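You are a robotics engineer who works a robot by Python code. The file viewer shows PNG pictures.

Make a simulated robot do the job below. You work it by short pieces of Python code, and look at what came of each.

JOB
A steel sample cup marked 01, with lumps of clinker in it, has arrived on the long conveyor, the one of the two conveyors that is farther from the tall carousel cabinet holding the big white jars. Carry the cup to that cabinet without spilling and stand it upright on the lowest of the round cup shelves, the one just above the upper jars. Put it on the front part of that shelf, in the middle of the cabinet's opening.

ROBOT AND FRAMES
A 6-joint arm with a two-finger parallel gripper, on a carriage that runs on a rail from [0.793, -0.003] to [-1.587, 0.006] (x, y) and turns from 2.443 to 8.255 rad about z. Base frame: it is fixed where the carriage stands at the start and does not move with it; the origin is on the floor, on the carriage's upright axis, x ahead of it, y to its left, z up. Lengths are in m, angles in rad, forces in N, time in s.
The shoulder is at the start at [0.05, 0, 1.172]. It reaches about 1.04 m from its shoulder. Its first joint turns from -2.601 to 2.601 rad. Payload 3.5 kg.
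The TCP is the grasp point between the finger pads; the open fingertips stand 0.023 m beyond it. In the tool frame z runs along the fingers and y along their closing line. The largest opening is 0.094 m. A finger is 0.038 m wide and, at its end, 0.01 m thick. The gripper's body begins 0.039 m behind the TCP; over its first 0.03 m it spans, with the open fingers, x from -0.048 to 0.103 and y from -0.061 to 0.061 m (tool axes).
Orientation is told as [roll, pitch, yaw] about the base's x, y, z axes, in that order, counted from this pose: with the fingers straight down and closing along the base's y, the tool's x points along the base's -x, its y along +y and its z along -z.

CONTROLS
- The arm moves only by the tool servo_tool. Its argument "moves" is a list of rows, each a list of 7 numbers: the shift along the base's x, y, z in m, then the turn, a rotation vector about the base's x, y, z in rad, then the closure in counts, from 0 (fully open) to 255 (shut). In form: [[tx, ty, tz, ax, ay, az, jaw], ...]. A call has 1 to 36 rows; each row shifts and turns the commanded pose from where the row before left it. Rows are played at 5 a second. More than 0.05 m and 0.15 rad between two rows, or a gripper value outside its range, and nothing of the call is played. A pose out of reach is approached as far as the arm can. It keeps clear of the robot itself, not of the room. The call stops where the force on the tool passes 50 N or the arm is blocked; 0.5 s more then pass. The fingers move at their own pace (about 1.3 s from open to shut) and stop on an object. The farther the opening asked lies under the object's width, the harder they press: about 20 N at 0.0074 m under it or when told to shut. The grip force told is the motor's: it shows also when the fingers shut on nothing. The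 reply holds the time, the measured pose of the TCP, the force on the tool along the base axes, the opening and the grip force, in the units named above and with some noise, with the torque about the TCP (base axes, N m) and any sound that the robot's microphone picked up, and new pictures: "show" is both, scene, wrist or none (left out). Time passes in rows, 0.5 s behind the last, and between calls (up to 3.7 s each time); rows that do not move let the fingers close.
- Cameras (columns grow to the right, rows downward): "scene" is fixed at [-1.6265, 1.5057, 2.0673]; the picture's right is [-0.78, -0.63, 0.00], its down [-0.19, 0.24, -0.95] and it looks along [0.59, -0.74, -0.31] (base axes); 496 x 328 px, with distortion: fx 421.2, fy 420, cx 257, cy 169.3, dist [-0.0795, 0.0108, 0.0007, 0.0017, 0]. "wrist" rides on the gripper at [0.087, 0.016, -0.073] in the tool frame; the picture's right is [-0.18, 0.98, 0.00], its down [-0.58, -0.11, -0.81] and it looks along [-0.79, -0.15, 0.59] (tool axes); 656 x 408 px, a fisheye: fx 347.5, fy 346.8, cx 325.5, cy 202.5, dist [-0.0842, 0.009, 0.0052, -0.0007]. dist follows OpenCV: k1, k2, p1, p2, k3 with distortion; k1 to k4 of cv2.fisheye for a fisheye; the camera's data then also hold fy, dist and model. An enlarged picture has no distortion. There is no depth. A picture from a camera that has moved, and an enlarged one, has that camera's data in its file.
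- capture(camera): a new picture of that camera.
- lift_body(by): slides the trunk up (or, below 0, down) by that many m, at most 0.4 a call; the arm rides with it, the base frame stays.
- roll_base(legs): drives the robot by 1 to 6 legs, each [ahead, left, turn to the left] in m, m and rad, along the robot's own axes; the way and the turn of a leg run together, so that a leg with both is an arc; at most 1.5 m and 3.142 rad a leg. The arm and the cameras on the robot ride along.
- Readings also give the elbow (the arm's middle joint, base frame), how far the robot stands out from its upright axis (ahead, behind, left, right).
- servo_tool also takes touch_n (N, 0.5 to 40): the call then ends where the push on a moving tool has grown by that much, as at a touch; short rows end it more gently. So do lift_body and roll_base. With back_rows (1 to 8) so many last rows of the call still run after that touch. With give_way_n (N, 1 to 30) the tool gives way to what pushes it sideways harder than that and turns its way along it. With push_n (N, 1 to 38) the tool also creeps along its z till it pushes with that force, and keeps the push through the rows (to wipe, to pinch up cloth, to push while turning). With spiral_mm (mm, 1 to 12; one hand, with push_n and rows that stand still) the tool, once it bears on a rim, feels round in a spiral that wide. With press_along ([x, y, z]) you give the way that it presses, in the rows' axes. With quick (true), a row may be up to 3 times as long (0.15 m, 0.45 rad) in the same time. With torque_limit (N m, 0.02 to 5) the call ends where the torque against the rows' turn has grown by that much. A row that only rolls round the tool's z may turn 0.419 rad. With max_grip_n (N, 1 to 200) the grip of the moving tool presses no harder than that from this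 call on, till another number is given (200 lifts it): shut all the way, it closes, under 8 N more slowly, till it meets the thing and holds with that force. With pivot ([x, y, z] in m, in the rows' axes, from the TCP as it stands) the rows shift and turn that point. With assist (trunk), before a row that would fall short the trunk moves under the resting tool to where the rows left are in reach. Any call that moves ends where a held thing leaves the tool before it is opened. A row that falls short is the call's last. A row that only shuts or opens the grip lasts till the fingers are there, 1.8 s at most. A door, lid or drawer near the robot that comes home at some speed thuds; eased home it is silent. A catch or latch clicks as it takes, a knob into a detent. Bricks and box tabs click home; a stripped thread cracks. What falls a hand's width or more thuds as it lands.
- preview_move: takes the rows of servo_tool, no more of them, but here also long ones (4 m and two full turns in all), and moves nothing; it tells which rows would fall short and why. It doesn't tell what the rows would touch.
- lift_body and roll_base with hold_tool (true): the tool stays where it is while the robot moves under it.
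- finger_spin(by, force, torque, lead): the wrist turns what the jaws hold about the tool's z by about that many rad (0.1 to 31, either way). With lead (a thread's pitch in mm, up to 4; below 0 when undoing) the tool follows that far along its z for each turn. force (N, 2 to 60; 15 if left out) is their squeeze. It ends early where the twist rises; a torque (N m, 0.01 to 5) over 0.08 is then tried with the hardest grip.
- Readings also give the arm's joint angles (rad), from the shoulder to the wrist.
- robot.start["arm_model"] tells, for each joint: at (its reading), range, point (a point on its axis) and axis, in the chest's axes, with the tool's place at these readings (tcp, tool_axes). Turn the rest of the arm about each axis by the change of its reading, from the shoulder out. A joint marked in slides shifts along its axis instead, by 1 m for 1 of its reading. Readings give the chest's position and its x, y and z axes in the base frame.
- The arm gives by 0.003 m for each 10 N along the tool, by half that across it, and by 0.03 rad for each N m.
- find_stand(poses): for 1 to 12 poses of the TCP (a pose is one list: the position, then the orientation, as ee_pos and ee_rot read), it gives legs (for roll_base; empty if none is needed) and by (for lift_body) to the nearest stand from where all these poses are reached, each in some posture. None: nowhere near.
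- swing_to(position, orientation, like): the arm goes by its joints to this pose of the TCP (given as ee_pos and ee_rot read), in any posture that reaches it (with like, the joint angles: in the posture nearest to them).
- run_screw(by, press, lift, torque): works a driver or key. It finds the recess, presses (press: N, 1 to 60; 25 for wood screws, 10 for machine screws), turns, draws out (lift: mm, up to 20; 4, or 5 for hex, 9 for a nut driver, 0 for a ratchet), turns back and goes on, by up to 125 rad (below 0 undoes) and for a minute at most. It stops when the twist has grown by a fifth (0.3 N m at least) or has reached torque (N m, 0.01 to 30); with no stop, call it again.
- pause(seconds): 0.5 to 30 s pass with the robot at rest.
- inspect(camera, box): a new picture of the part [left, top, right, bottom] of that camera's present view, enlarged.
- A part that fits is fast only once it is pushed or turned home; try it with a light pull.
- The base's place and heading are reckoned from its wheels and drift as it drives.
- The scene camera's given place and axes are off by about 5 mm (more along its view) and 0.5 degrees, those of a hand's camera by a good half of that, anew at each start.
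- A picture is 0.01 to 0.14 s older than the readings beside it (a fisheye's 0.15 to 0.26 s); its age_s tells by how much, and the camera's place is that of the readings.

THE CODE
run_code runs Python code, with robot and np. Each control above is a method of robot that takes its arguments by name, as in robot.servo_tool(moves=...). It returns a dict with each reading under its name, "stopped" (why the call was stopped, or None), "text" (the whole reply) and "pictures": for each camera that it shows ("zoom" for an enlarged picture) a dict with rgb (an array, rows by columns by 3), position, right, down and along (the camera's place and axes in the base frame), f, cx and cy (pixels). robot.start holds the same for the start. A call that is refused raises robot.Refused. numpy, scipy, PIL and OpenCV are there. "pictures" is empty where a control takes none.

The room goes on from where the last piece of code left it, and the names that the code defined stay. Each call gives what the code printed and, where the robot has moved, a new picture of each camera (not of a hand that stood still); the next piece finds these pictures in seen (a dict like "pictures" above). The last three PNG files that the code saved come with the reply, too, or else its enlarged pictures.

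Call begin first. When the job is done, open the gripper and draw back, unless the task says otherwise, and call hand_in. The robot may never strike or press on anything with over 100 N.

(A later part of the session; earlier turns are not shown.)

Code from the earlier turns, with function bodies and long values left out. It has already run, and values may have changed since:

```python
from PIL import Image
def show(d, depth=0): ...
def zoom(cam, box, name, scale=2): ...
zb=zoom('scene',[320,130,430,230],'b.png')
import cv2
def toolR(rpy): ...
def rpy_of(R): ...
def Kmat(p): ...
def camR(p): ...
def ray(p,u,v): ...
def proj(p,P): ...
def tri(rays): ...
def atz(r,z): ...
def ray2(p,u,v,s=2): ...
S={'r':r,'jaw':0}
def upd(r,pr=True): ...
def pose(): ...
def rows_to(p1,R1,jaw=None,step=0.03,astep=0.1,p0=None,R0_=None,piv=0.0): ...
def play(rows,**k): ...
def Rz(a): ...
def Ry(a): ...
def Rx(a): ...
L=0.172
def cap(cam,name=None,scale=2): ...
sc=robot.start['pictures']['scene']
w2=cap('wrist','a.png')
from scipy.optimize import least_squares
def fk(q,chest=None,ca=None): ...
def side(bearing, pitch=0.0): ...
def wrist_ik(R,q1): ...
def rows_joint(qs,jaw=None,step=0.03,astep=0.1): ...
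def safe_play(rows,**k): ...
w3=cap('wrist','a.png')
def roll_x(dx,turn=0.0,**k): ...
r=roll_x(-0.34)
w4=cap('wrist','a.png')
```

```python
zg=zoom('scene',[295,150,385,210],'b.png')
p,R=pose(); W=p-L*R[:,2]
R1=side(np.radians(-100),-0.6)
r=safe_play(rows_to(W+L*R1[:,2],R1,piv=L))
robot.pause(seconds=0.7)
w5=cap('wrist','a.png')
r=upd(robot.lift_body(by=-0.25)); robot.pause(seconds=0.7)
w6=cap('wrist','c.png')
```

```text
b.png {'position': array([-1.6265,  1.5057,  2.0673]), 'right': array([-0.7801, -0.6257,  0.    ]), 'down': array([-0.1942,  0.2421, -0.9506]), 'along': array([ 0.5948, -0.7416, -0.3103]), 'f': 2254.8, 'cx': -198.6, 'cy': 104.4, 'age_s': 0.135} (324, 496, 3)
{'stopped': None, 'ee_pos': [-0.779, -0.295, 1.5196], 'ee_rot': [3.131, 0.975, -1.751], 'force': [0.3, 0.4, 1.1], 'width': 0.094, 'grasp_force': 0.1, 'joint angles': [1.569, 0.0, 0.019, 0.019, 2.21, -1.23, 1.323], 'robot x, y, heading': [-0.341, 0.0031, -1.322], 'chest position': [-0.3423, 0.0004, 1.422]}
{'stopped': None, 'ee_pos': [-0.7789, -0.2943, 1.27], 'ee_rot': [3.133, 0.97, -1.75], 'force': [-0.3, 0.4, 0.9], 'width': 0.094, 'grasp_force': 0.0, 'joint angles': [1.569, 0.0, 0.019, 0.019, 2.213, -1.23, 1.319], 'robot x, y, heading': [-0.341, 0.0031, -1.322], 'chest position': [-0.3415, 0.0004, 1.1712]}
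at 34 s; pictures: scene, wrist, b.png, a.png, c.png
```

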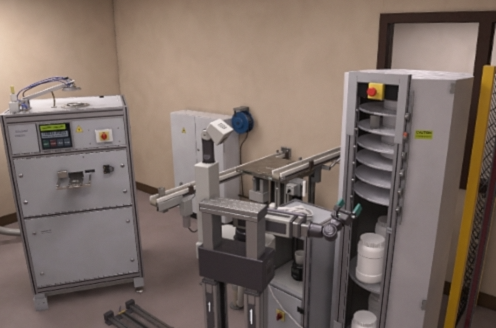

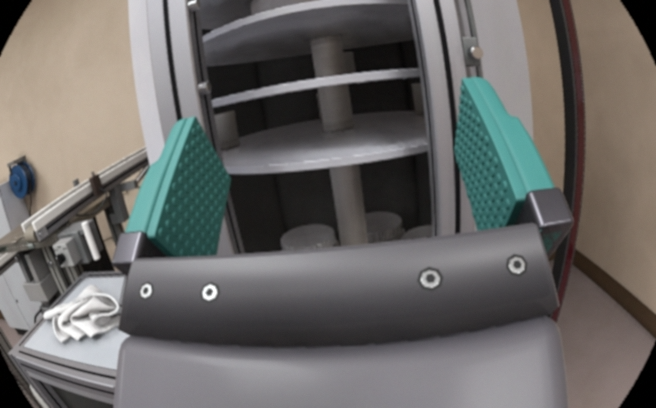

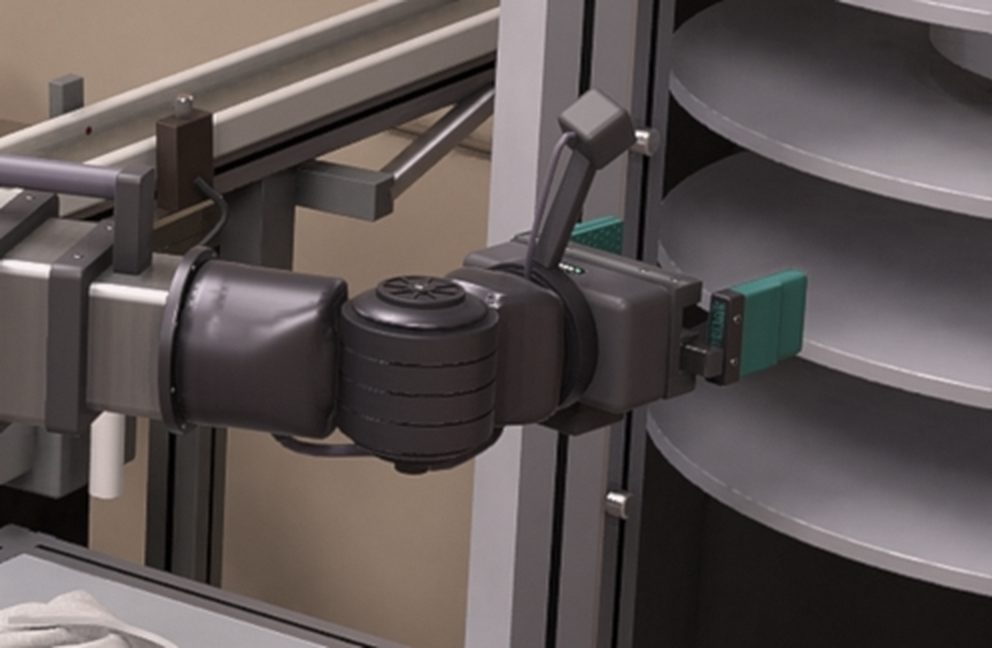

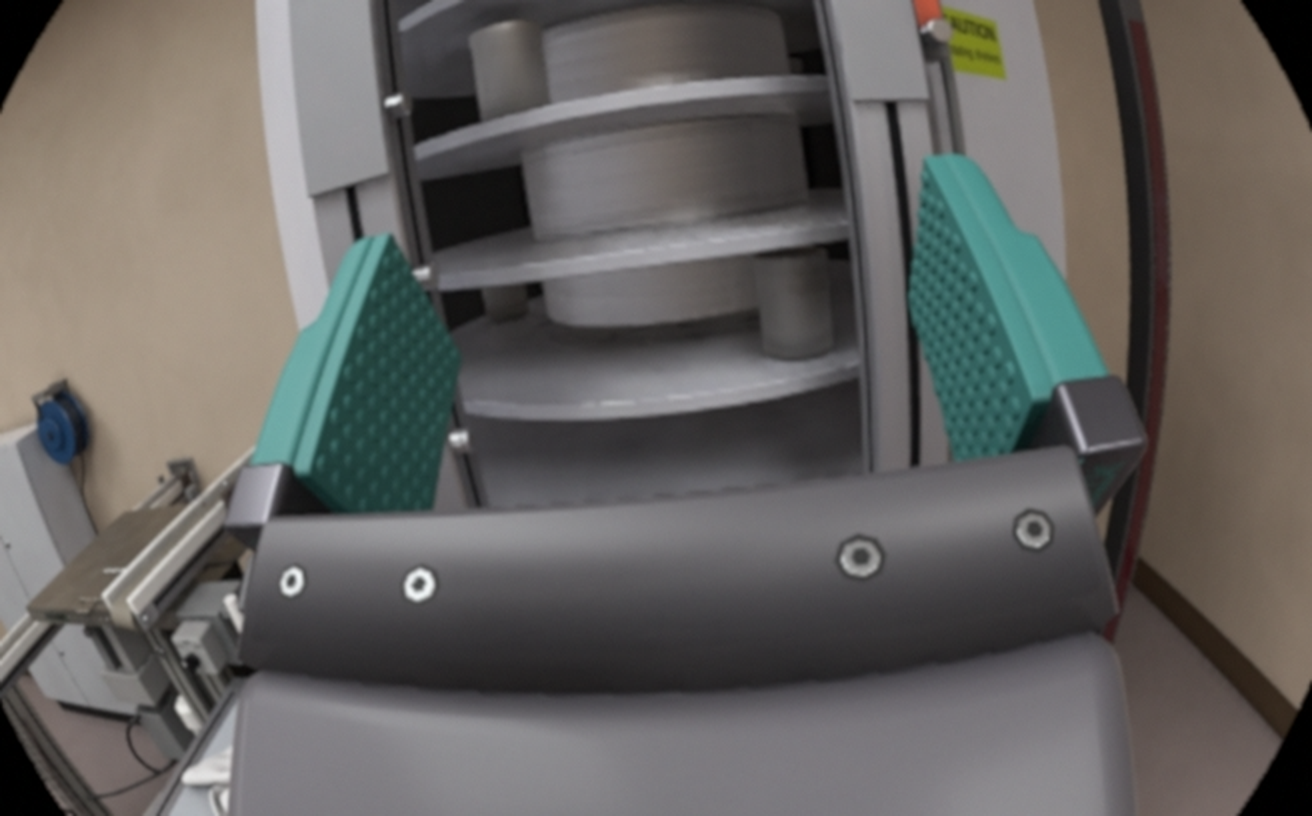

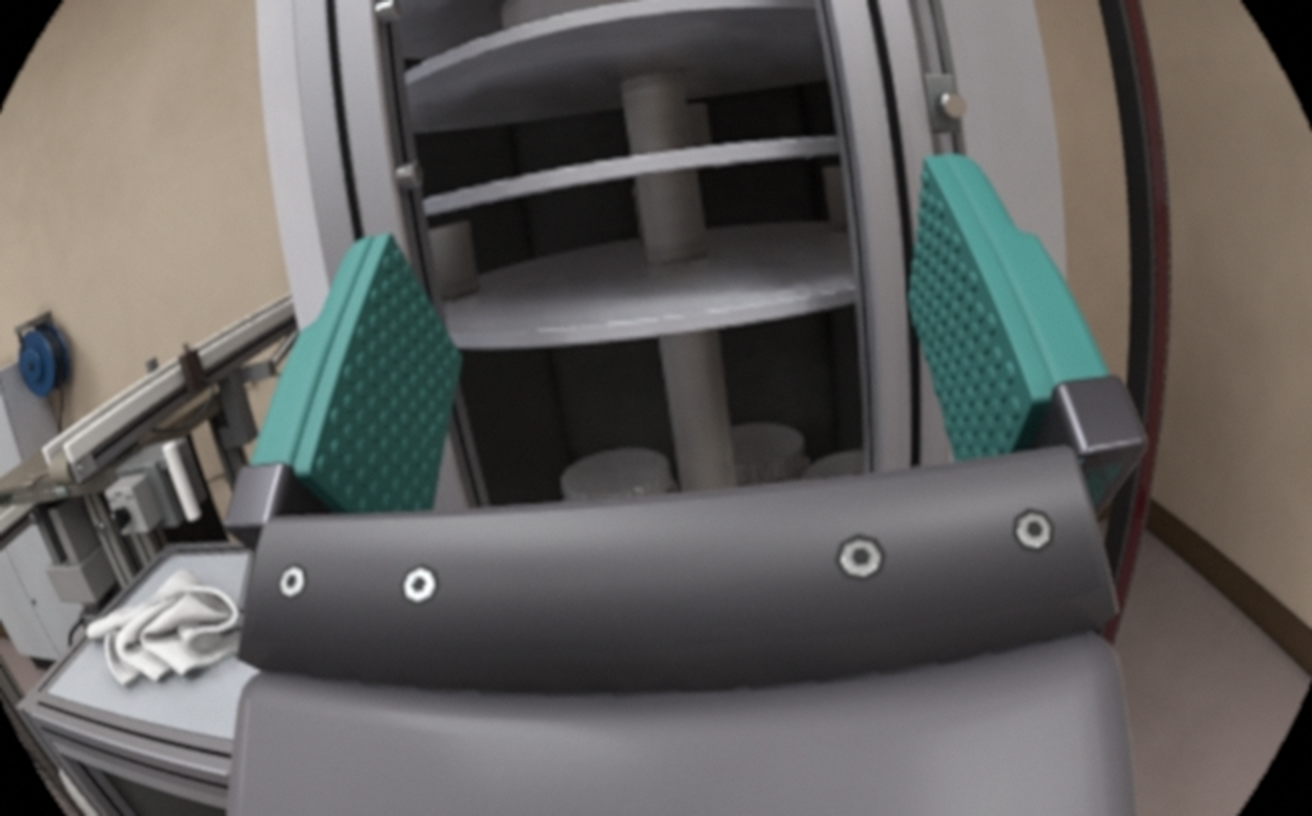

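```python
def rect(p,bearing,pitch,f=700,w=1200,h=800,name=None):
    al=np.array([np.cos(bearing)*np.cos(pitch),np.sin(bearing)*np.cos(pitch),-np.sin(pitch)])
    ri=np.array([np.sin(bearing),-np.cos(bearing),0]); dn=np.cross(al,ri)
    q=dict(position=np.array(p['position']),right=ri,down=dn,along=al,f=f,cx=(w-1)/2,cy=(h-1)/2)
    u,v=np.meshgrid(np.arange(w),np.arange(h))
    D=al+((u-q['cx'])/f)[...,None]*ri+((v-q['cy'])/f)[...,None]*dn
    uv=proj(p,q['position']+D.reshape(-1,3)).reshape(h,w,2).astype(np.float32)
    q['rgb']=cv2.remap(p['rgb'],uv[...,0],uv[...,1],cv2.INTER_CUBIC)
    if name: Image.fromarray(q['rgb']).save(name)
    return q
def capavg(cam='wrist',n=3):
    ps=[robot.capture(camera=cam)['pictures'][cam] for i in range(n)]
    p=dict(ps[-1]); p['rgb']=np.mean([a['rgb'] for a in ps],0).round().astype(np.uint8)
    for k in ('position','right','down','along'): p[k]=np.mean([a[k] for a in ps],0)
    return p
w6=capavg()
r=upd(robot.lift_body(by=-0.10)); robot.pause(seconds=0.7)
w7=capavg()
for w in (w4,w5,w6,w7): print(w['position'])
q6=rect(w6,-np.pi/2,0,f=900,name='a.png'); q7=rect(w7,-np.pi/2,0,f=900,name='b.png'); q4=rect(w4,-np.pi/2,0.65,f=900,name='c.png')
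```

```text
{'stopped': None, 'ee_pos': [-0.7799, -0.2946, 1.1707], 'ee_rot': [3.134, 0.974, -1.749], 'force': [0.2, -0.3, 0.4], 'width': 0.094, 'grasp_force': 0.0, 'joint angles': [1.569, 0.0, 0.019, 0.019, 2.21, -1.23, 1.321], 'robot x, y, heading': [-0.341, 0.0031, -1.322], 'chest position': [-0.3419, 0.0022, 1.0729]}
[-0.7947 -0.248   1.5089]
[-0.7771 -0.1854  1.5484]
[-0.7767 -0.1855  1.3001]
[-0.7764 -0.1854  1.2005]
at 36 s; pictures: scene, wrist, a.png, b.png, c.png
```

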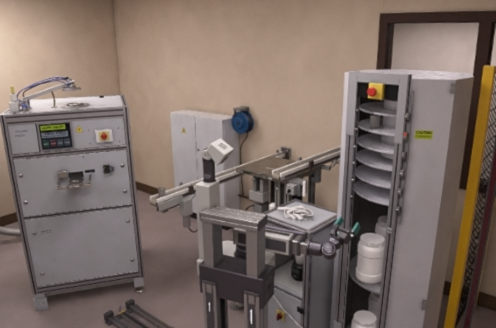

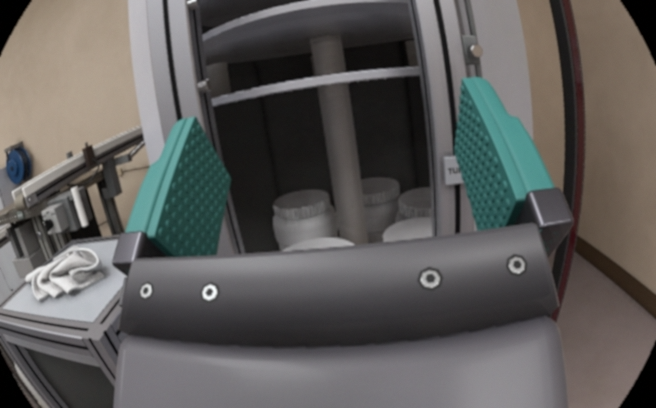

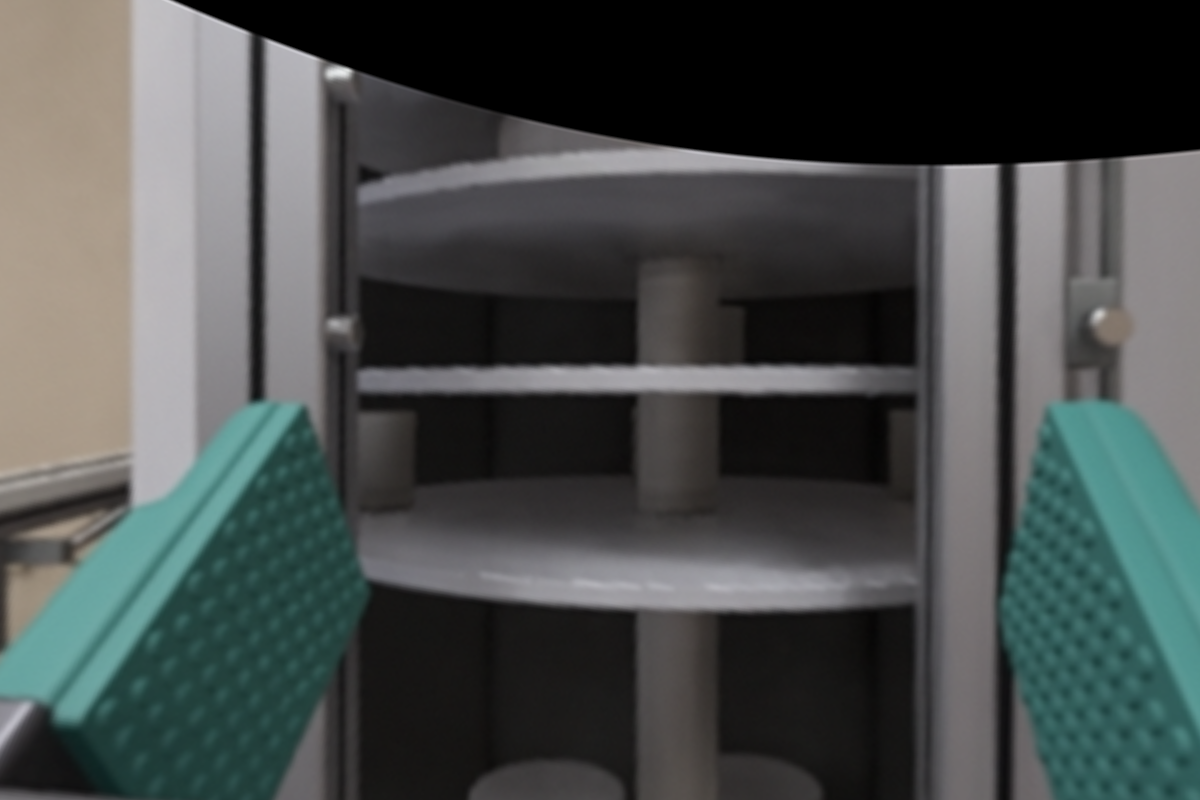

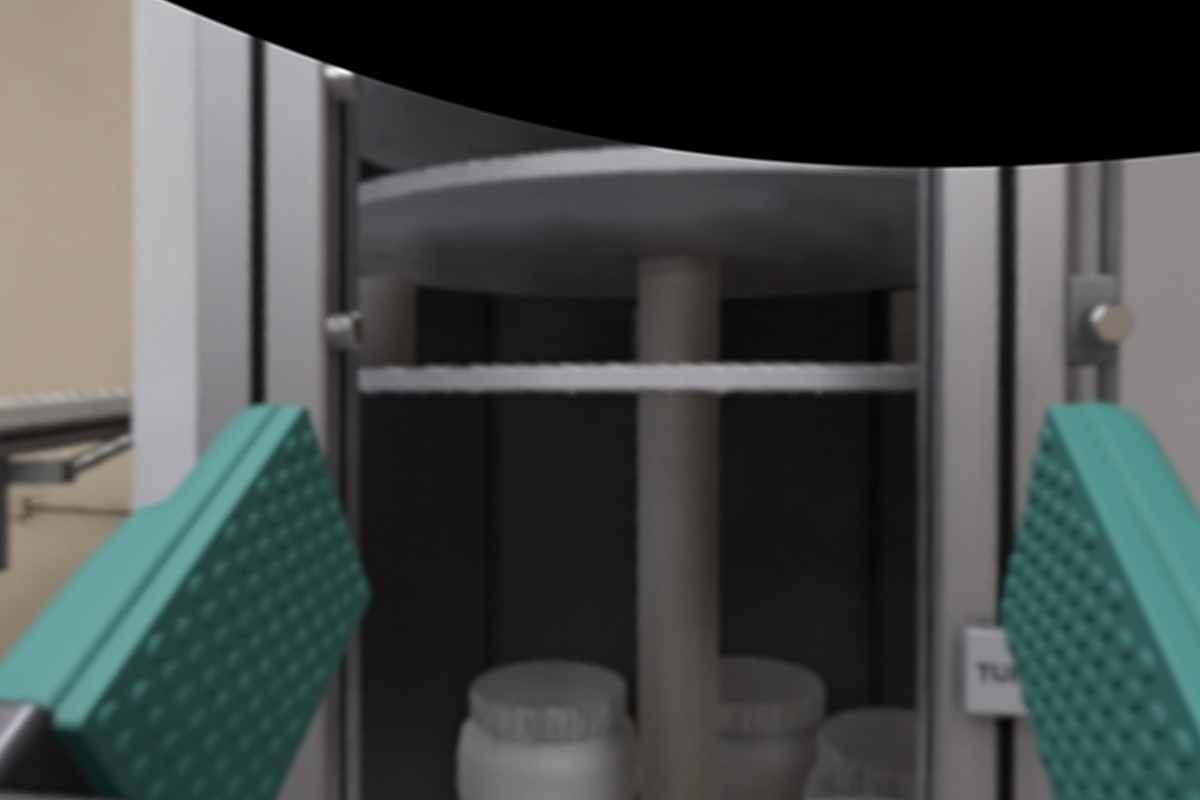

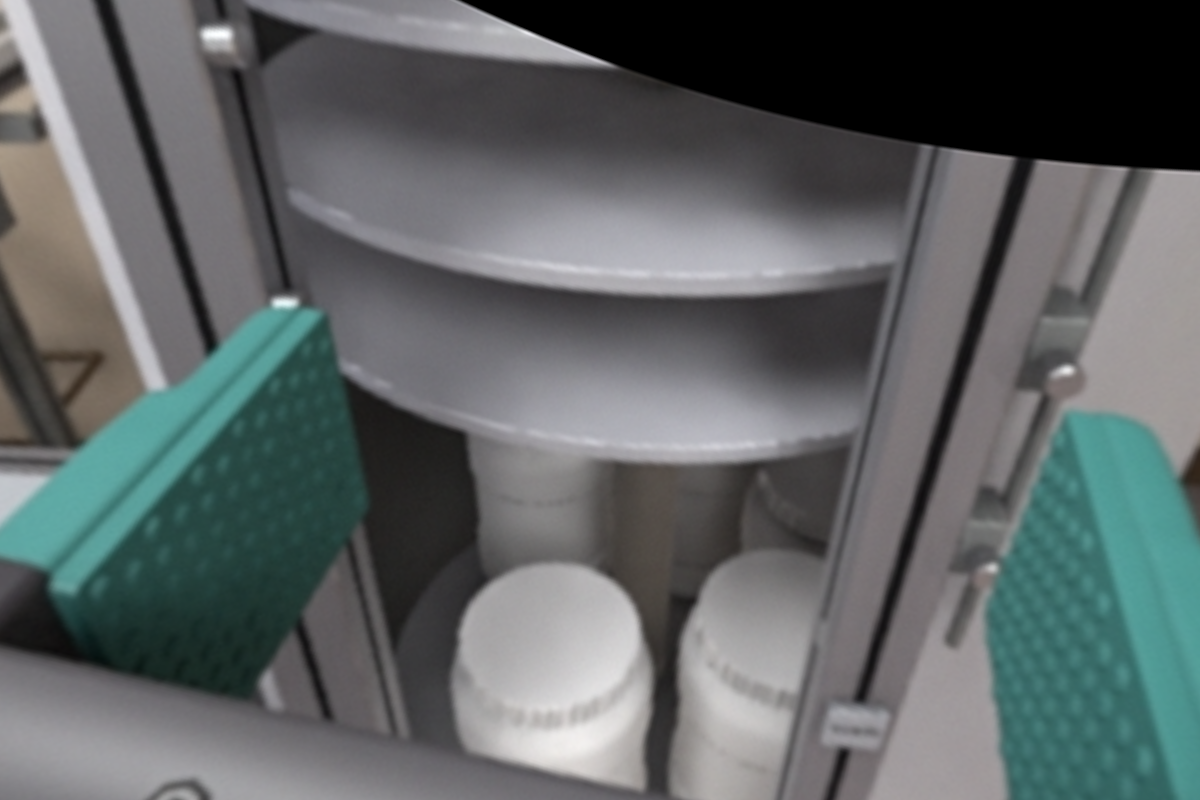

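```python
r=upd(robot.lift_body(by=0.15)); 
p,R=pose()
r=safe_play(rows_to(p+[-0.15,0,0],side(np.radians(-88),-0.55))); robot.pause(seconds=0.7)
w8=capavg(); print(w8['position'])
q8=rect(w8,-np.pi/2+0.2,0.1,f=900,name='a.png')
r=safe_play(rows_to(p,R))
p,R=pose(); W=p-L*R[:,2]
los=W+[-0.1,-0.05,0]-sc['position']; los/=np.linalg.norm(los)
z=np.cross(los,[0,0,1]); z/=np.linalg.norm(z); y=los; x=np.cross(y,z)
R1=np.stack([x,y,z],1); print(R1)
if x[2]<0: R1=np.stack([-x,-y,z],1)
print(R1, wrist_ik(R1,1.569))
```

```text
{'stopped': None, 'ee_pos': [-0.7786, -0.2966, 1.3187], 'ee_rot': [-3.14, 0.97, -1.743], 'force': [0.1, -0.1, -0.2], 'width': 0.094, 'grasp_force': 0.0, 'joint angles': [1.567, 0.0, 0.019, 0.019, 2.213, -1.227, 1.323], 'robot x, y, heading': [-0.341, 0.0031, -1.322], 'chest position': [-0.3418, 0.0014, 1.2226]}
NOT PLAYED 0 would fall short: row 3, 6 (row 3: the arm can't take that pose from this posture; short by 0.026 m and 0.035 rad; no clear posture reaches the last pose from here; with assist the robot looks for a place from which the rows are in reach)
[-0.7759 -0.1857  1.3491]
{'stopped': None, 'ee_pos': [-0.7785, -0.2966, 1.3188], 'ee_rot': [3.141, 0.97, -1.743], 'force': [-0.1, 0.0, -0.1], 'width': 0.094, 'grasp_force': 0.0, 'joint angles': [1.567, 0.0, 0.019, 0.019, 2.215, -1.227, 1.323], 'robot x, y, heading': [-0.341, 0.0031, -1.322], 'chest position': [-0.3417, 0.0014, 1.2226]}
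[[-0.1688  0.3748 -0.9116]
 [ 0.3742 -0.8312 -0.4111]
 [-0.9119 -0.4105  0.    ]]
[[ 0.1688 -0.3748 -0.9116]
 [-0.3742  0.8312 -0.4111]
 [ 0.9119  0.4105  0.    ]] [array([ 1.5708, -0.177 ,  1.1476]), array([-1.5709,  0.1771, -1.9938])]
at 39 s; pictures: scene, wrist, a.png
```

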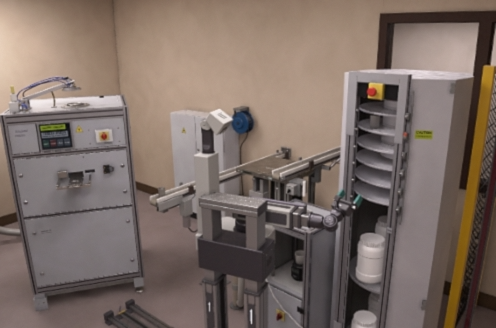

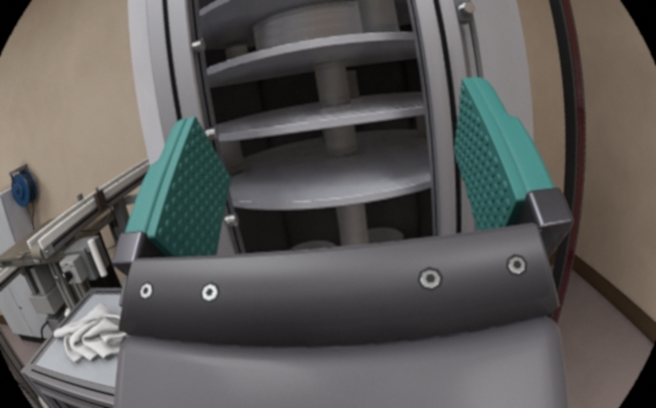

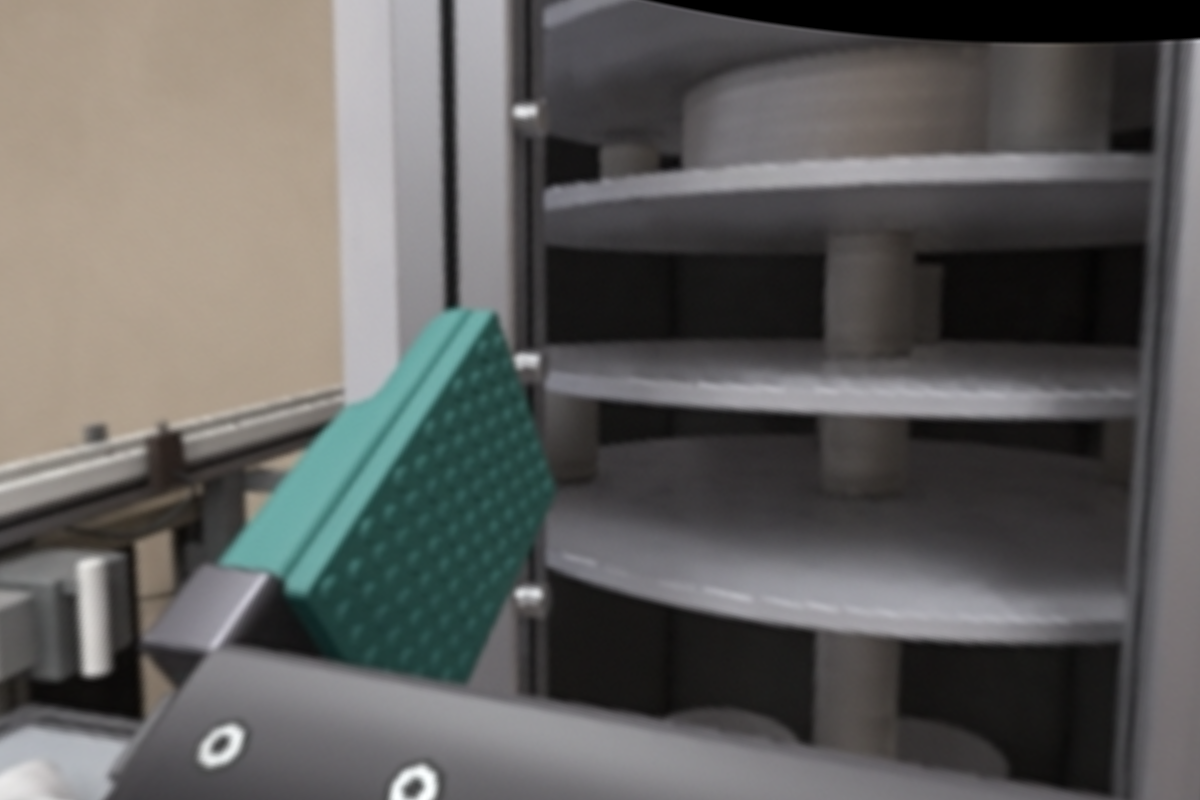

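```python
p,R=pose()
for st in (0.03,0.015,0.008):
    print(st,robot.preview_move(moves=rows_to(p+[-0.15,0,0],side(np.radians(-88),-0.55),step=st)[:36])['text'])
    print(st,robot.preview_move(moves=rows_to(p+[-0.15,0,0],R,step=st)[:36])['text'])
print(robot.preview_move(moves=rows_joint([[1.567,0,0.1,0.1,2.215,-1.227,1.323]]))['text'])
print(robot.preview_move(moves=rows_joint([[1.567,0,0.019,0.019,1.571,-0.177,1.148]]))['text'])
```

```text
0.03 would fall short: row 3 (row 3: the arm can't take that pose from this posture; short by 0.026 m and 0.035 rad; no clear posture reaches the last pose from here; with assist the robot looks for a place from which the rows are in reach)
0.03 every row is in reach
0.015 would fall short: row 6, 11 (row 6: the arm can't take that pose from this posture; short by 0.007 m and 0.017 rad; no clear posture reaches the last pose from here; with assist the robot looks for a place from which the rows are in reach)
0.015 every row is in reach
0.008 would fall short: row 10, 16 (row 10: the arm can't take that pose from this posture; short by 0.008 m and 0.017 rad; no clear posture reaches the last pose from here; with assist the robot looks for a place from which the rows are in reach)
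0.008 every row is in reach
every row is in reach
every row is in reach
at 39 s; pictures: scene, wrist
```

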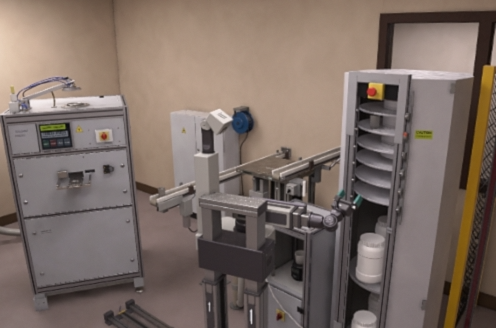

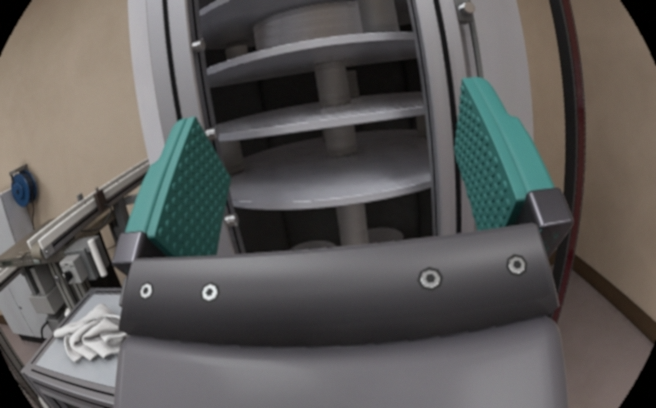

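```python
for dz in (0.003,0.01,0.03,-0.003,-0.01,-0.03,0.1):
    print(dz,robot.preview_move(moves=rows_to(p+[0,0,dz],R,step=0.01))['text'])
r=safe_play(rows_to(p+[-0.15,0,0],R)); robot.pause(seconds=0.7)
w9=capavg(); print(w9['position'])
q9=rect(w9,-np.pi/2+0.2,0.1,f=900,name='a.png')
r=safe_play(rows_to(p,R))
r=safe_play(rows_joint([[1.567,0,0.019,0.019,1.571,-0.177,1.148]])); robot.pause(seconds=0.7)
p,R=pose(); c=proj(sc,p-0.07*R[:,2]+0.02*R[:,0])[0]; print(c)
zg=zoom('scene',[int(c[0]-41),int(c[1]-27),int(c[0]+41),int(c[1]+27)],'b.png')
```

```text
0.003 every row is in reach
0.01 would fall short: row 1, 2 (row 1: the arm can't take that pose from this posture; short by 0.005 m and 0.0 rad; no clear posture reaches the last pose from here; with assist the robot looks for a place from which the rows are in reach)
0.03 would fall short: row 1, 2, 3, 4 (row 1: the arm can't take that pose from this posture; short by 0.008 m and 0.0 rad; no clear posture reaches the last pose from here; with assist the robot looks for a place from which the rows are in reach)
-0.003 every row is in reach
-0.01 would fall short: row 1, 2 (row 1: the arm can't take that pose from this posture; short by 0.004 m and 0.0 rad; no clear posture reaches the last pose from here; with assist the robot looks for a place from which the rows are in reach)
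-0.03 would fall short: row 1, 2, 3, 4 (row 1: the arm can't take that pose from this posture; short by 0.007 m and 0.0 rad; no clear posture reaches the last pose from here; it does with the tool turned by [0.192, 0.07, 0.157] rad about the base axes; with assist the robot looks for a place from which the rows are in reach)
0.1 would fall short: row 1, 2, 3, 4, 5, 6, 7, 8, 9, 10, 11 (row 1: the arm can't take that pose from this posture; short by 0.009 m and 0.0 rad; the last pose is in reach with the trunk moved by 0.1 m; with assist the robot looks for a place from which the rows are in reach)
{'stopped': None, 'ee_pos': [-0.9292, -0.2936, 1.3193], 'ee_rot': [3.141, 0.97, -1.743], 'force': [0.4, -0.4, 0.3], 'width': 0.094, 'grasp_force': 0.1, 'joint angles': [1.632, 0.0, 0.093, 0.093, 2.201, -1.279, 1.363], 'robot x, y, heading': [-0.341, 0.0031, -1.322], 'chest position': [-0.3417, 0.0015, 1.2226]}
[-0.927  -0.184   1.3505]
{'stopped': None, 'ee_pos': [-0.7769, -0.2955, 1.3197], 'ee_rot': [-3.138, 0.971, -1.744], 'force': [-0.2, 0.3, -0.2], 'width': 0.094, 'grasp_force': 0.1, 'joint angles': [1.564, 0.0, 0.019, 0.019, 2.215, -1.223, 1.321], 'robot x, y, heading': [-0.341, 0.0031, -1.322], 'chest position': [-0.3419, 0.0014, 1.2226]}
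{'stopped': None, 'ee_pos': [-0.9114, -0.2273, 1.2227], 'ee_rot': [1.561, 1.144, 1.993], 'force': [-0.1, -0.7, 0.6], 'width': 0.094, 'grasp_force': 0.0, 'joint angles': [1.566, 0.0, 0.019, 0.019, 1.555, -0.178, 1.161], 'robot x, y, heading': [-0.341, 0.0031, -1.322], 'chest position': [-0.3417, 0.0014, 1.2226]}
[354.105  215.3541]
b.png {'position': array([-1.6265,  1.5057,  2.0673]), 'right': array([-0.7801, -0.6257,  0.    ]), 'down': array([-0.1942,  0.2421, -0.9506]), 'along': array([ 0.5948, -0.7416, -0.3103]), 'f': 2489.7, 'cx': -329.0, 'cy': -110.8, 'age_s': 0.129} (324, 496, 3)
at 47 s; pictures: scene, wrist, a.png, b.png
```

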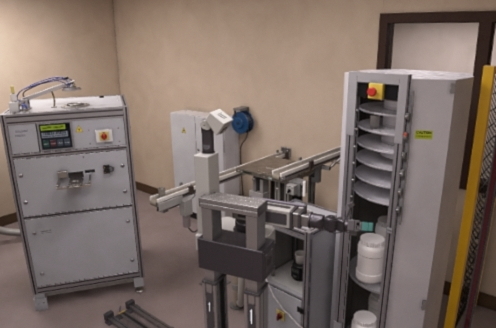

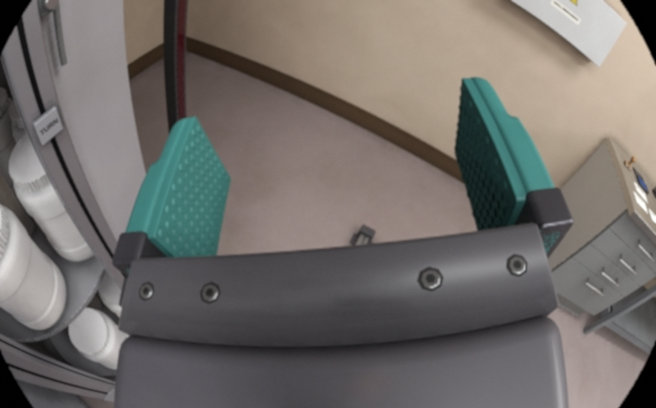

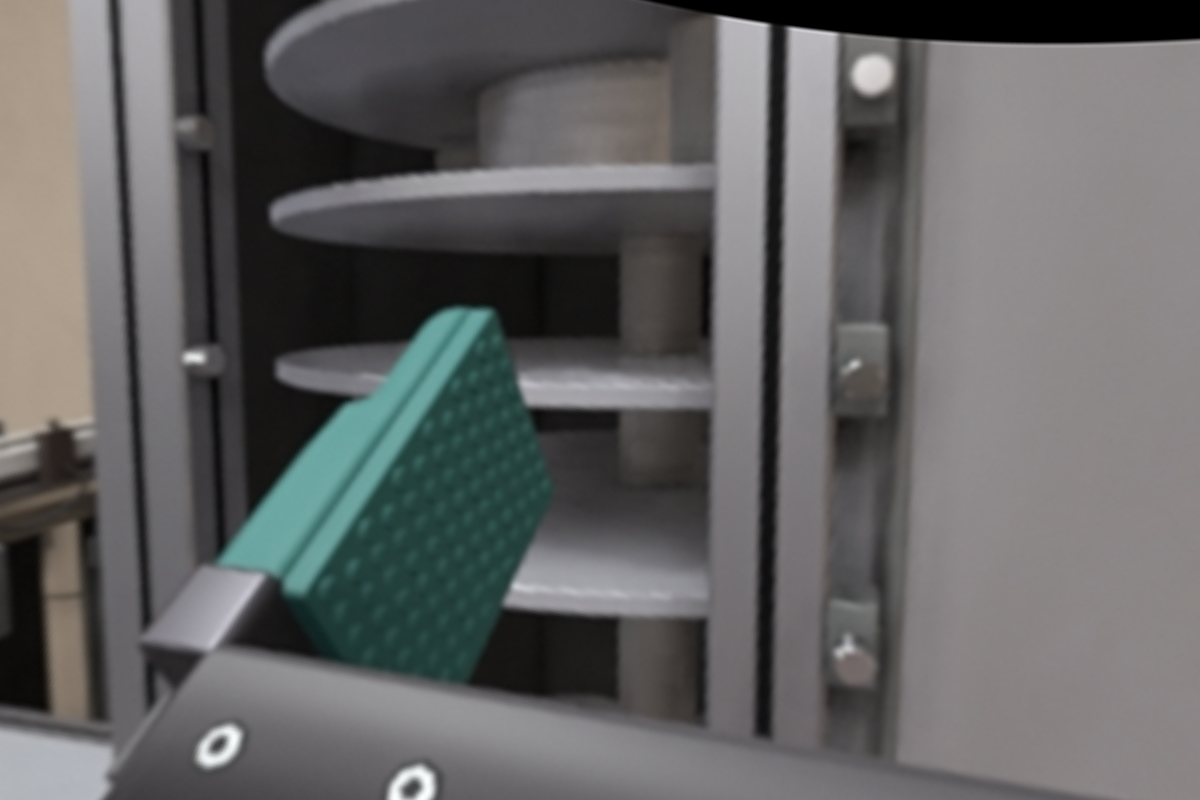

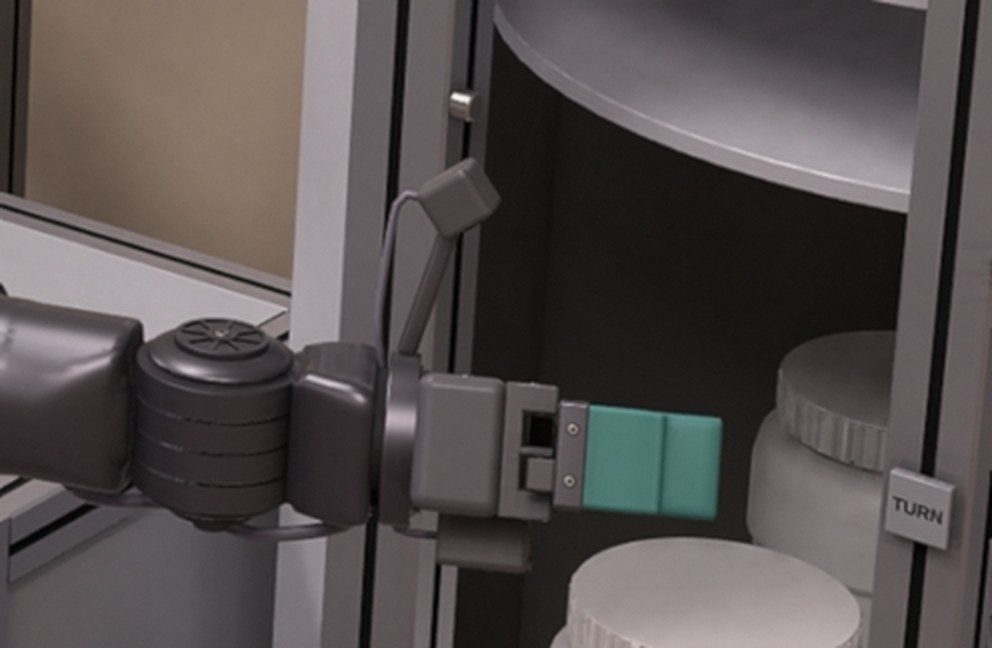

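```python
q8=rect(w8,-np.pi/2+0.2,0.1,f=900)
# sensors: left 1,2,3 and right 1,2,3
P={}
P['L1']=tri([ray(q7,341,330),ray(q8,528,600)])
P['L2']=tri([ray(q7,338,80),ray(q6,340,332),ray(q8,527,365),ray(q9,200,360),ray(q4,220,45)])
P['L3']=tri([ray(q6,338,80),ray(q8,527,117),ray(q9,190,132)])
P['R1']=tri([ray(q7,1112,323),ray(q9,852,662),ray(q4,986,574)])
P['R2']=tri([ray(q6,1108,326),ray(q9,860,378),ray(q4,1065,379)])
for k,v in P.items(): print(k,v)
def circ(c,R_,z,a0=0,a1=2*np.pi,n=200):
    a=np.linspace(a0,a1,n); return np.stack([c[0]+R_*np.cos(a),c[1]+R_*np.sin(a),np.full(n,z)],1)
def edge_pts(q,guess,pol,half=10):
    g=cv2.GaussianBlur(q['rgb'].astype(np.float32).mean(2),(0,0),2.0); out=[]
    for u,v in guess:
        u=int(round(u));v=int(round(v))
        col=g[v-half-1:v+half+2,u-4:u+5].mean(1); d=pol*(col[2:]-col[:-2]); i=int(np.argmax(d))
        if 0<i<len(d)-1:
            off=0.5*(d[i-1]-d[i+1])/(d[i-1]-2*d[i]+d[i+1]); out.append((u,v-half+i+off))
    return out
def lin(pts,n=10):
    pts=np.array(pts,float); u=np.linspace(pts[0,0],pts[-1,0],n); return list(zip(u,np.interp(u,pts[:,0],pts[:,1])))
obs=[] # (view, shelf, top/bottom, points)
obs.append((q6,0,'b',edge_pts(q6,lin([(385,587),(480,600),(600,609),(700,611),(900,607)]),-1)))
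obs.append((q6,1,'b',edge_pts(q6,lin([(380,393),(900,394)]),-1)))
obs.append((q6,1,'t',edge_pts(q6,lin([(380,368),(900,367)]),1)))
obs.append((q7,0,'b',edge_pts(q7,lin([(380,392),(900,391)]),-1)))
obs.append((q7,0,'t',edge_pts(q7,lin([(380,367),(900,365)]),1)))
obs.append((q6,0,'t',edge_pts(q6,lin([(430,485),(500,479),(600,476)],4)+lin([(750,477),(870,486)],4),1)))
obs.append((q8,0,'b',edge_pts(q8,lin([(570,578),(650,600),(750,620),(850,635),(950,643),(1100,643)]),-1)))
obs.append((q8,2,'t',edge_pts(q8,lin([(570,184),(700,167),(850,157),(980,153)]),1)))
obs.append((q9,0,'b',edge_pts(q9,lin([(530,611),(690,617)],4),-1)))
obs.append((q9,2,'t',edge_pts(q9,lin([(290,195),(350,180),(450,170)],5),1)))
obs.append((q9,2,'b',edge_pts(q9,lin([(300,235),(400,247),(600,254)],5),-1)))
obs.append((q4,0,'b',edge_pts(q4,lin([(370,392),(450,425),(550,452),(650,463),(750,462),(835,450)]),-1)))
obs.append((q4,1,'b',edge_pts(q4,lin([(310,216),(400,252),(500,279),(600,294),(700,298),(800,294),(870,285)]),-1)))
def res_sh(x,obs=obs):
    out=[]
    for q,k,tb,pts in obs:
        z=x[3]+k*x[5]-(x[4] if tb=='b' else 0)
        C=circ(x[:2],x[2],z,n=3000); uv=proj(q,C)
        for pt in pts:
            i=np.argmin(np.hypot(*(uv[:-1]-pt).T)); t=uv[i+1]-uv[i]; t/=np.linalg.norm(t)
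            out.append(t[0]*(pt[1]-uv[i,1])-t[1]*(pt[0]-uv[i,0]))
    for q,u in ((q6,678),(q7,678.5),(q9,661),(q8,866)):
        out.append(proj(q,[x[0],x[1],1.26])[0,0]-u)
    return np.array(out)
o=least_squares(res_sh,[-0.837,-0.875,0.285,1.2166,0.012,0.1],loss='soft_l1',diff_step=1e-4); print(o.x,np.round(res_sh(o.x),1)); SH=o.x
```

```text
L1 (array([-0.6742, -0.5394,  1.2279]), [0.0005, 0.0005])
L2 (array([-0.6399, -0.6288,  1.3466]), [0.0135, 0.0156, 0.0272, 0.0333, 0.0532])
L3 (array([-0.6742, -0.54  ,  1.426 ]), [0.0004, 0.0009, 0.0008])
R1 (array([-0.9538, -0.499 ,  1.2276]), [0.0011, 0.0008, 0.0004])
R2 (array([-0.9539, -0.4989,  1.3268]), [0.0011, 0.001, 0.001])
[-0.838  -0.8745  0.28    1.217   0.0123  0.0989] [-0.1  0.1  1.1  1.   1.  -0.1  1.   1.   0.9  0.7 -0.4 -0.6 -0.3 -0.5
 -0.1 -1.2 -0.   0.4  0.6  0.8 -1.3 -0.4 -0.1 -0.3  0.7  1.1  1.2  0.3
  0.2  0.6 -0.9 -0.9 -0.7 -0.8 -0.6 -1.9  0.7 -0.4 -0.8 -0.7 -0.3 -1.1
 -1.1  0.2 -0.9  0.8 -0.2 -0.4  0.  -0.   1.8  2.4  2.   2.3  1.4  1.6
  1.4  1.   2.3  2.7  3.   2.9  3.2  2.   3.5  3.6  3.4  3.2  0.1  1.4
  0.2  2.4  1.4  1.7  2.   1.9  2.2  2.3  0.3  0.1 -1.2 -0.7 -4.6 -4.4
 -3.8 -4.6 -3.5  4.8  5.1  5.3  5.3  5.9 -2.3 -1.7 -2.3 -3.5  0.  -0.1
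  0.3 -0.1 -3.  -2.  -1.5 -0.8 -0.5 -0.1  0.1  0.4  0.1 -0.2  1.5  1.4
  2.7 -0.3]
at 47 s; pictures: none, as the robot has not moved
```

```python
def tri2(rays):
    A=np.zeros((2,2));b=np.zeros(2)
    for o,d in rays:
        d=d[:2]/np.linalg.norm(d[:2]);M=np.eye(2)-np.outer(d,d);A+=M;b+=M@o[:2]
    return np.linalg.solve(A,b)
LF=tri2([ray(q7,325,280),ray(q9,184,280)]); LB=tri2([ray(q7,358,280),ray(q9,238,280)])
RF=tri2([ray(q7,942,280),ray(q9,715,280)])
LS=tri2([ray(q7,257,280),ray(q9,123,280)]); RS=tri2([ray(q7,1008,280),ray(q9,772,280)])
print(LF,LB,RF,LS,RS)
for a,b in ((LF,RF),(LS,RS)):
    m=(a+b)/2; d=b-a; print('mid',m,'w',np.linalg.norm(d),'face dir',np.degrees(np.arctan2(d[1],d[0])),'from centre',np.degrees(np.arctan2(*(m-SH[:2])[::-1])),np.linalg.norm(m-SH[:2]))
print('cup on the lowest shelf: base',atz(ray(q6,380,512),1.217), atz(ray(q8,570,483),1.217))
zc1=zoom('scene',[345,100,410,145],'a.png')
```

```text
[-0.6686 -0.5389] [-0.6722 -0.5736] [-0.9025 -0.5168] [-0.6453 -0.5298] [-0.9231 -0.5085]
mid [-0.7856 -0.5278] w 0.23496948670990428 face dir 174.61847861778102 from centre 81.40303968933466 0.35054358333230323
mid [-0.7842 -0.5192] w 0.2785394433183103 face dir 175.6161105866347 from centre 81.39507423015463 0.3593354362973449
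cup on the lowest shelf: base [-0.6146 -0.8503  1.217 ] [-0.6192 -0.8454  1.217 ]
a.png {'position': array([-1.6265,  1.5057,  2.0673]), 'right': array([-0.7801, -0.6257,  0.    ]), 'down': array([-0.1942,  0.2421, -0.9506]), 'along': array([ 0.5948, -0.7416, -0.3103]), 'f': 2976.2, 'cx': -610.1, 'cy': 496.9, 'age_s': 0.129} (324, 496, 3)
at 47 s; pictures: a.png
```

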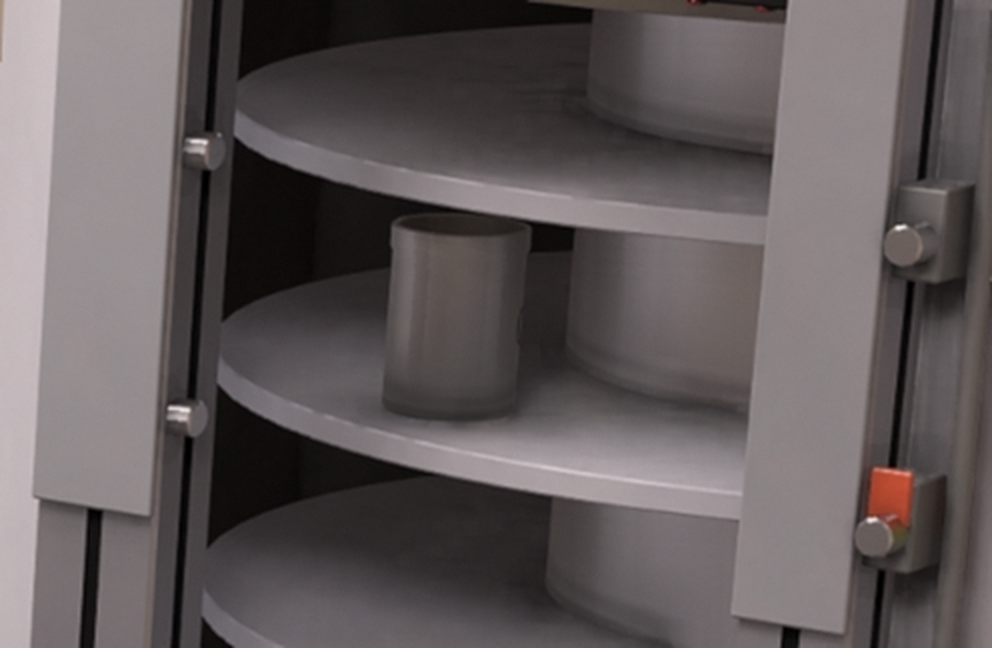

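```python
r=safe_play(rows_joint([[1.567,0,0.015,0.015,1.571,-0.65,1.571]]))
r=roll_x(0.341)
r=upd(robot.roll_base(legs=[[0,0,2.25]])); print(r['stopped'])
robot.pause(seconds=0.7)
c1=capavg(); Image.fromarray(c1['rgb']).resize((1312,816),Image.LANCZOS).save('a.png'); print(c1['position'])
```

```text
{'stopped': None, 'ee_pos': [-0.8532, -0.2887, 1.2224], 'ee_rot': [-0.608, 1.569, 0.29], 'force': [0.3, -0.2, -0.3], 'width': 0.094, 'grasp_force': 0.1, 'joint angles': [1.564, 0.0, 0.016, 0.016, 1.569, -0.646, 1.573], 'robot x, y, heading': [-0.341, 0.0031, -1.322], 'chest position': [-0.3418, 0.0015, 1.2226]}
{'stopped': None, 'ee_pos': [-0.5116, -0.2904, 1.223], 'ee_rot': [0.215, 1.568, 1.114], 'force': [-0.4, -0.4, 1.1], 'width': 0.094, 'grasp_force': 0.0, 'joint angles': [1.566, 0.0, 0.016, 0.016, 1.569, -0.649, 1.571], 'robot x, y, heading': [0.0005, -0.0012, -1.329], 'chest position': [-0.0014, 0.0007, 1.2234]}
{'stopped': None, 'ee_pos': [0.5442, -0.2239, 1.2226], 'ee_rot': [0.448, 1.569, -2.703], 'force': [-0.6, -1.5, -0.4], 'width': 0.094, 'grasp_force': 0.1, 'joint angles': [1.566, 0.0, 0.016, 0.016, 1.569, -0.648, 1.571], 'robot x, y, heading': [-0.0011, -0.0002, 0.911], 'chest position': [-0.0006, 0.0012, 1.2229]}
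None
[ 0.4694 -0.2414  1.3096]
at 58 s; pictures: scene, wrist, a.png
```

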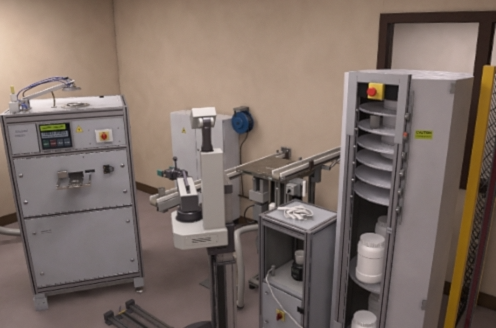

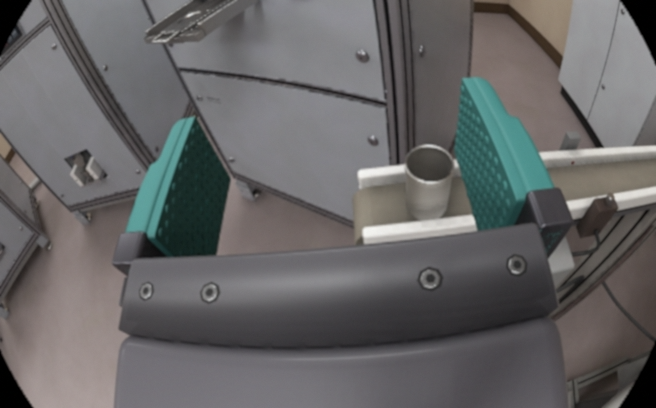

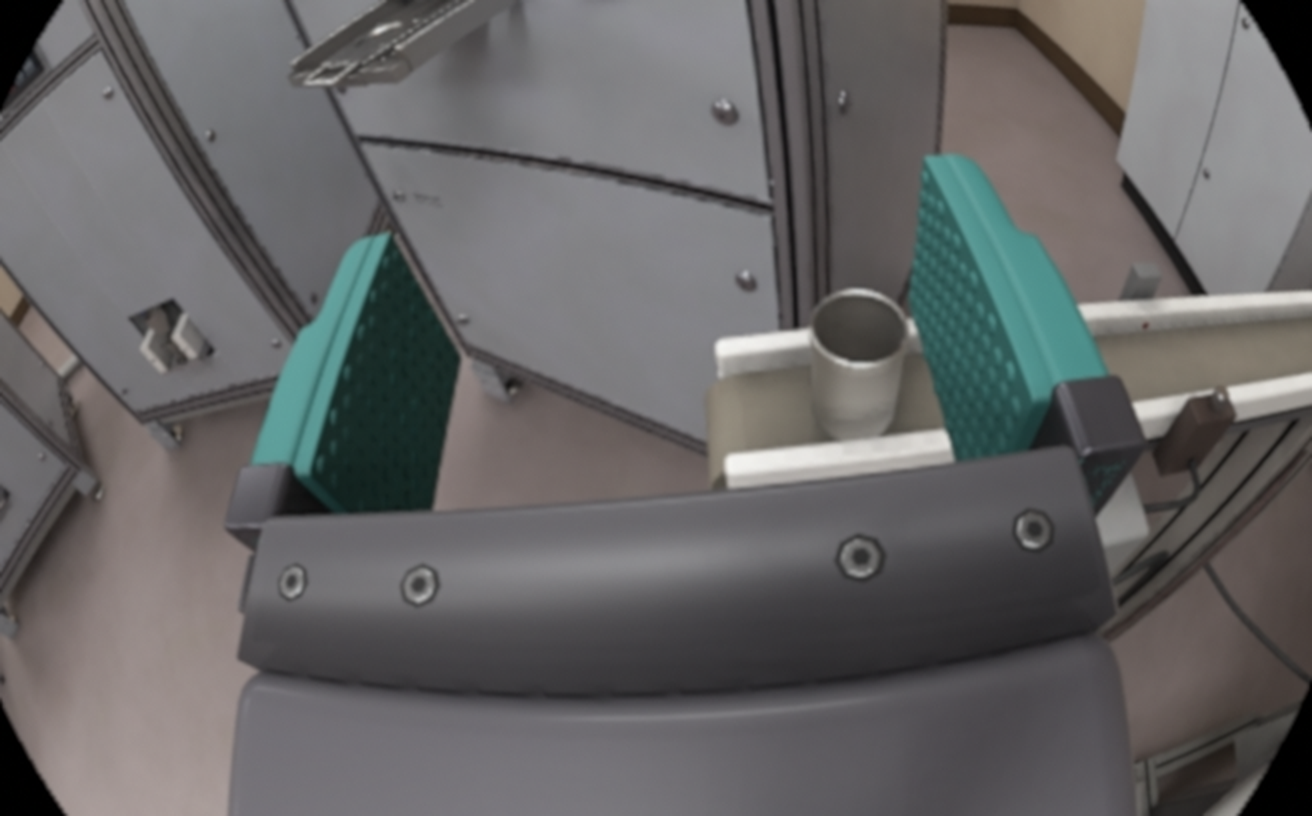

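```python
Rg=side(0,0)
def goto(x,y,R=None,step=0.02,**k):
    p,Rc=pose()
    if R is None: R=Rc
    wz=(p-L*Rc[:,2])[2]
    return safe_play(rows_to([x,y,wz+L*R[2,2]],R,step=step,piv=L),**k)
def wait(s=0.6): return upd(robot.pause(seconds=s),pr=False)
r=goto(0.62,-0.29,Rg); wait(); c2=capavg(); 
z2=zoom('wrist',[250,150,380,260],'a.png')
r=goto(0.55,-0.29,Rg); r=upd(robot.lift_body(by=-0.11)); wait(); c3=capavg()
for c_,n in ((c2,'b.png'),(c3,'c.png')):
    Image.fromarray(c_['rgb']).resize((1312,816),Image.LANCZOS).save(n); print(c_['position'])
```

```text
{'stopped': None, 'ee_pos': [0.62, -0.29, 1.2227], 'ee_rot': [0.283, 1.57, -2.857], 'force': [0.9, -0.4, 0.8], 'width': 0.094, 'grasp_force': 0.1, 'joint angles': [1.58, 0.0, 0.066, 0.066, 1.569, -0.672, 1.573], 'robot x, y, heading': [-0.0011, -0.0002, 0.911], 'chest position': [-0.0006, 0.0012, 1.2229]}
a.png {'position': array([ 0.5459, -0.3082,  1.3091]), 'right': array([ 0.0021, -0.9828, -0.1847]), 'down': array([-0.8066,  0.1075, -0.5812]), 'along': array([ 0.5911,  0.1503, -0.7925]), 'f': 1705.3, 'cx': 382.3, 'cy': 314.9, 'age_s': 0.239} (656, 656, 3)
{'stopped': None, 'ee_pos': [0.55, -0.2901, 1.2214], 'ee_rot': [0.562, 1.569, -2.578], 'force': [-0.2, -0.5, 0.2], 'width': 0.094, 'grasp_force': 0.0, 'joint angles': [1.669, 0.0, 0.04, 0.04, 1.569, -0.761, 1.571], 'robot x, y, heading': [-0.0011, -0.0002, 0.911], 'chest position': [-0.0008, 0.0012, 1.2229]}
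{'stopped': None, 'ee_pos': [0.5501, -0.2898, 1.1136], 'ee_rot': [0.823, 1.571, -2.318], 'force': [-0.8, -0.4, 0.5], 'width': 0.094, 'grasp_force': 0.0, 'joint angles': [1.669, 0.0, 0.04, 0.04, 1.571, -0.761, 1.571], 'robot x, y, heading': [-0.0011, -0.0002, 0.911], 'chest position': [-0.0003, 0.0002, 1.113]}
[ 0.5459 -0.3082  1.3091]
[ 0.4772 -0.3071  1.199 ]
at 64 s; pictures: scene, wrist, a.png, b.png, c.png
```

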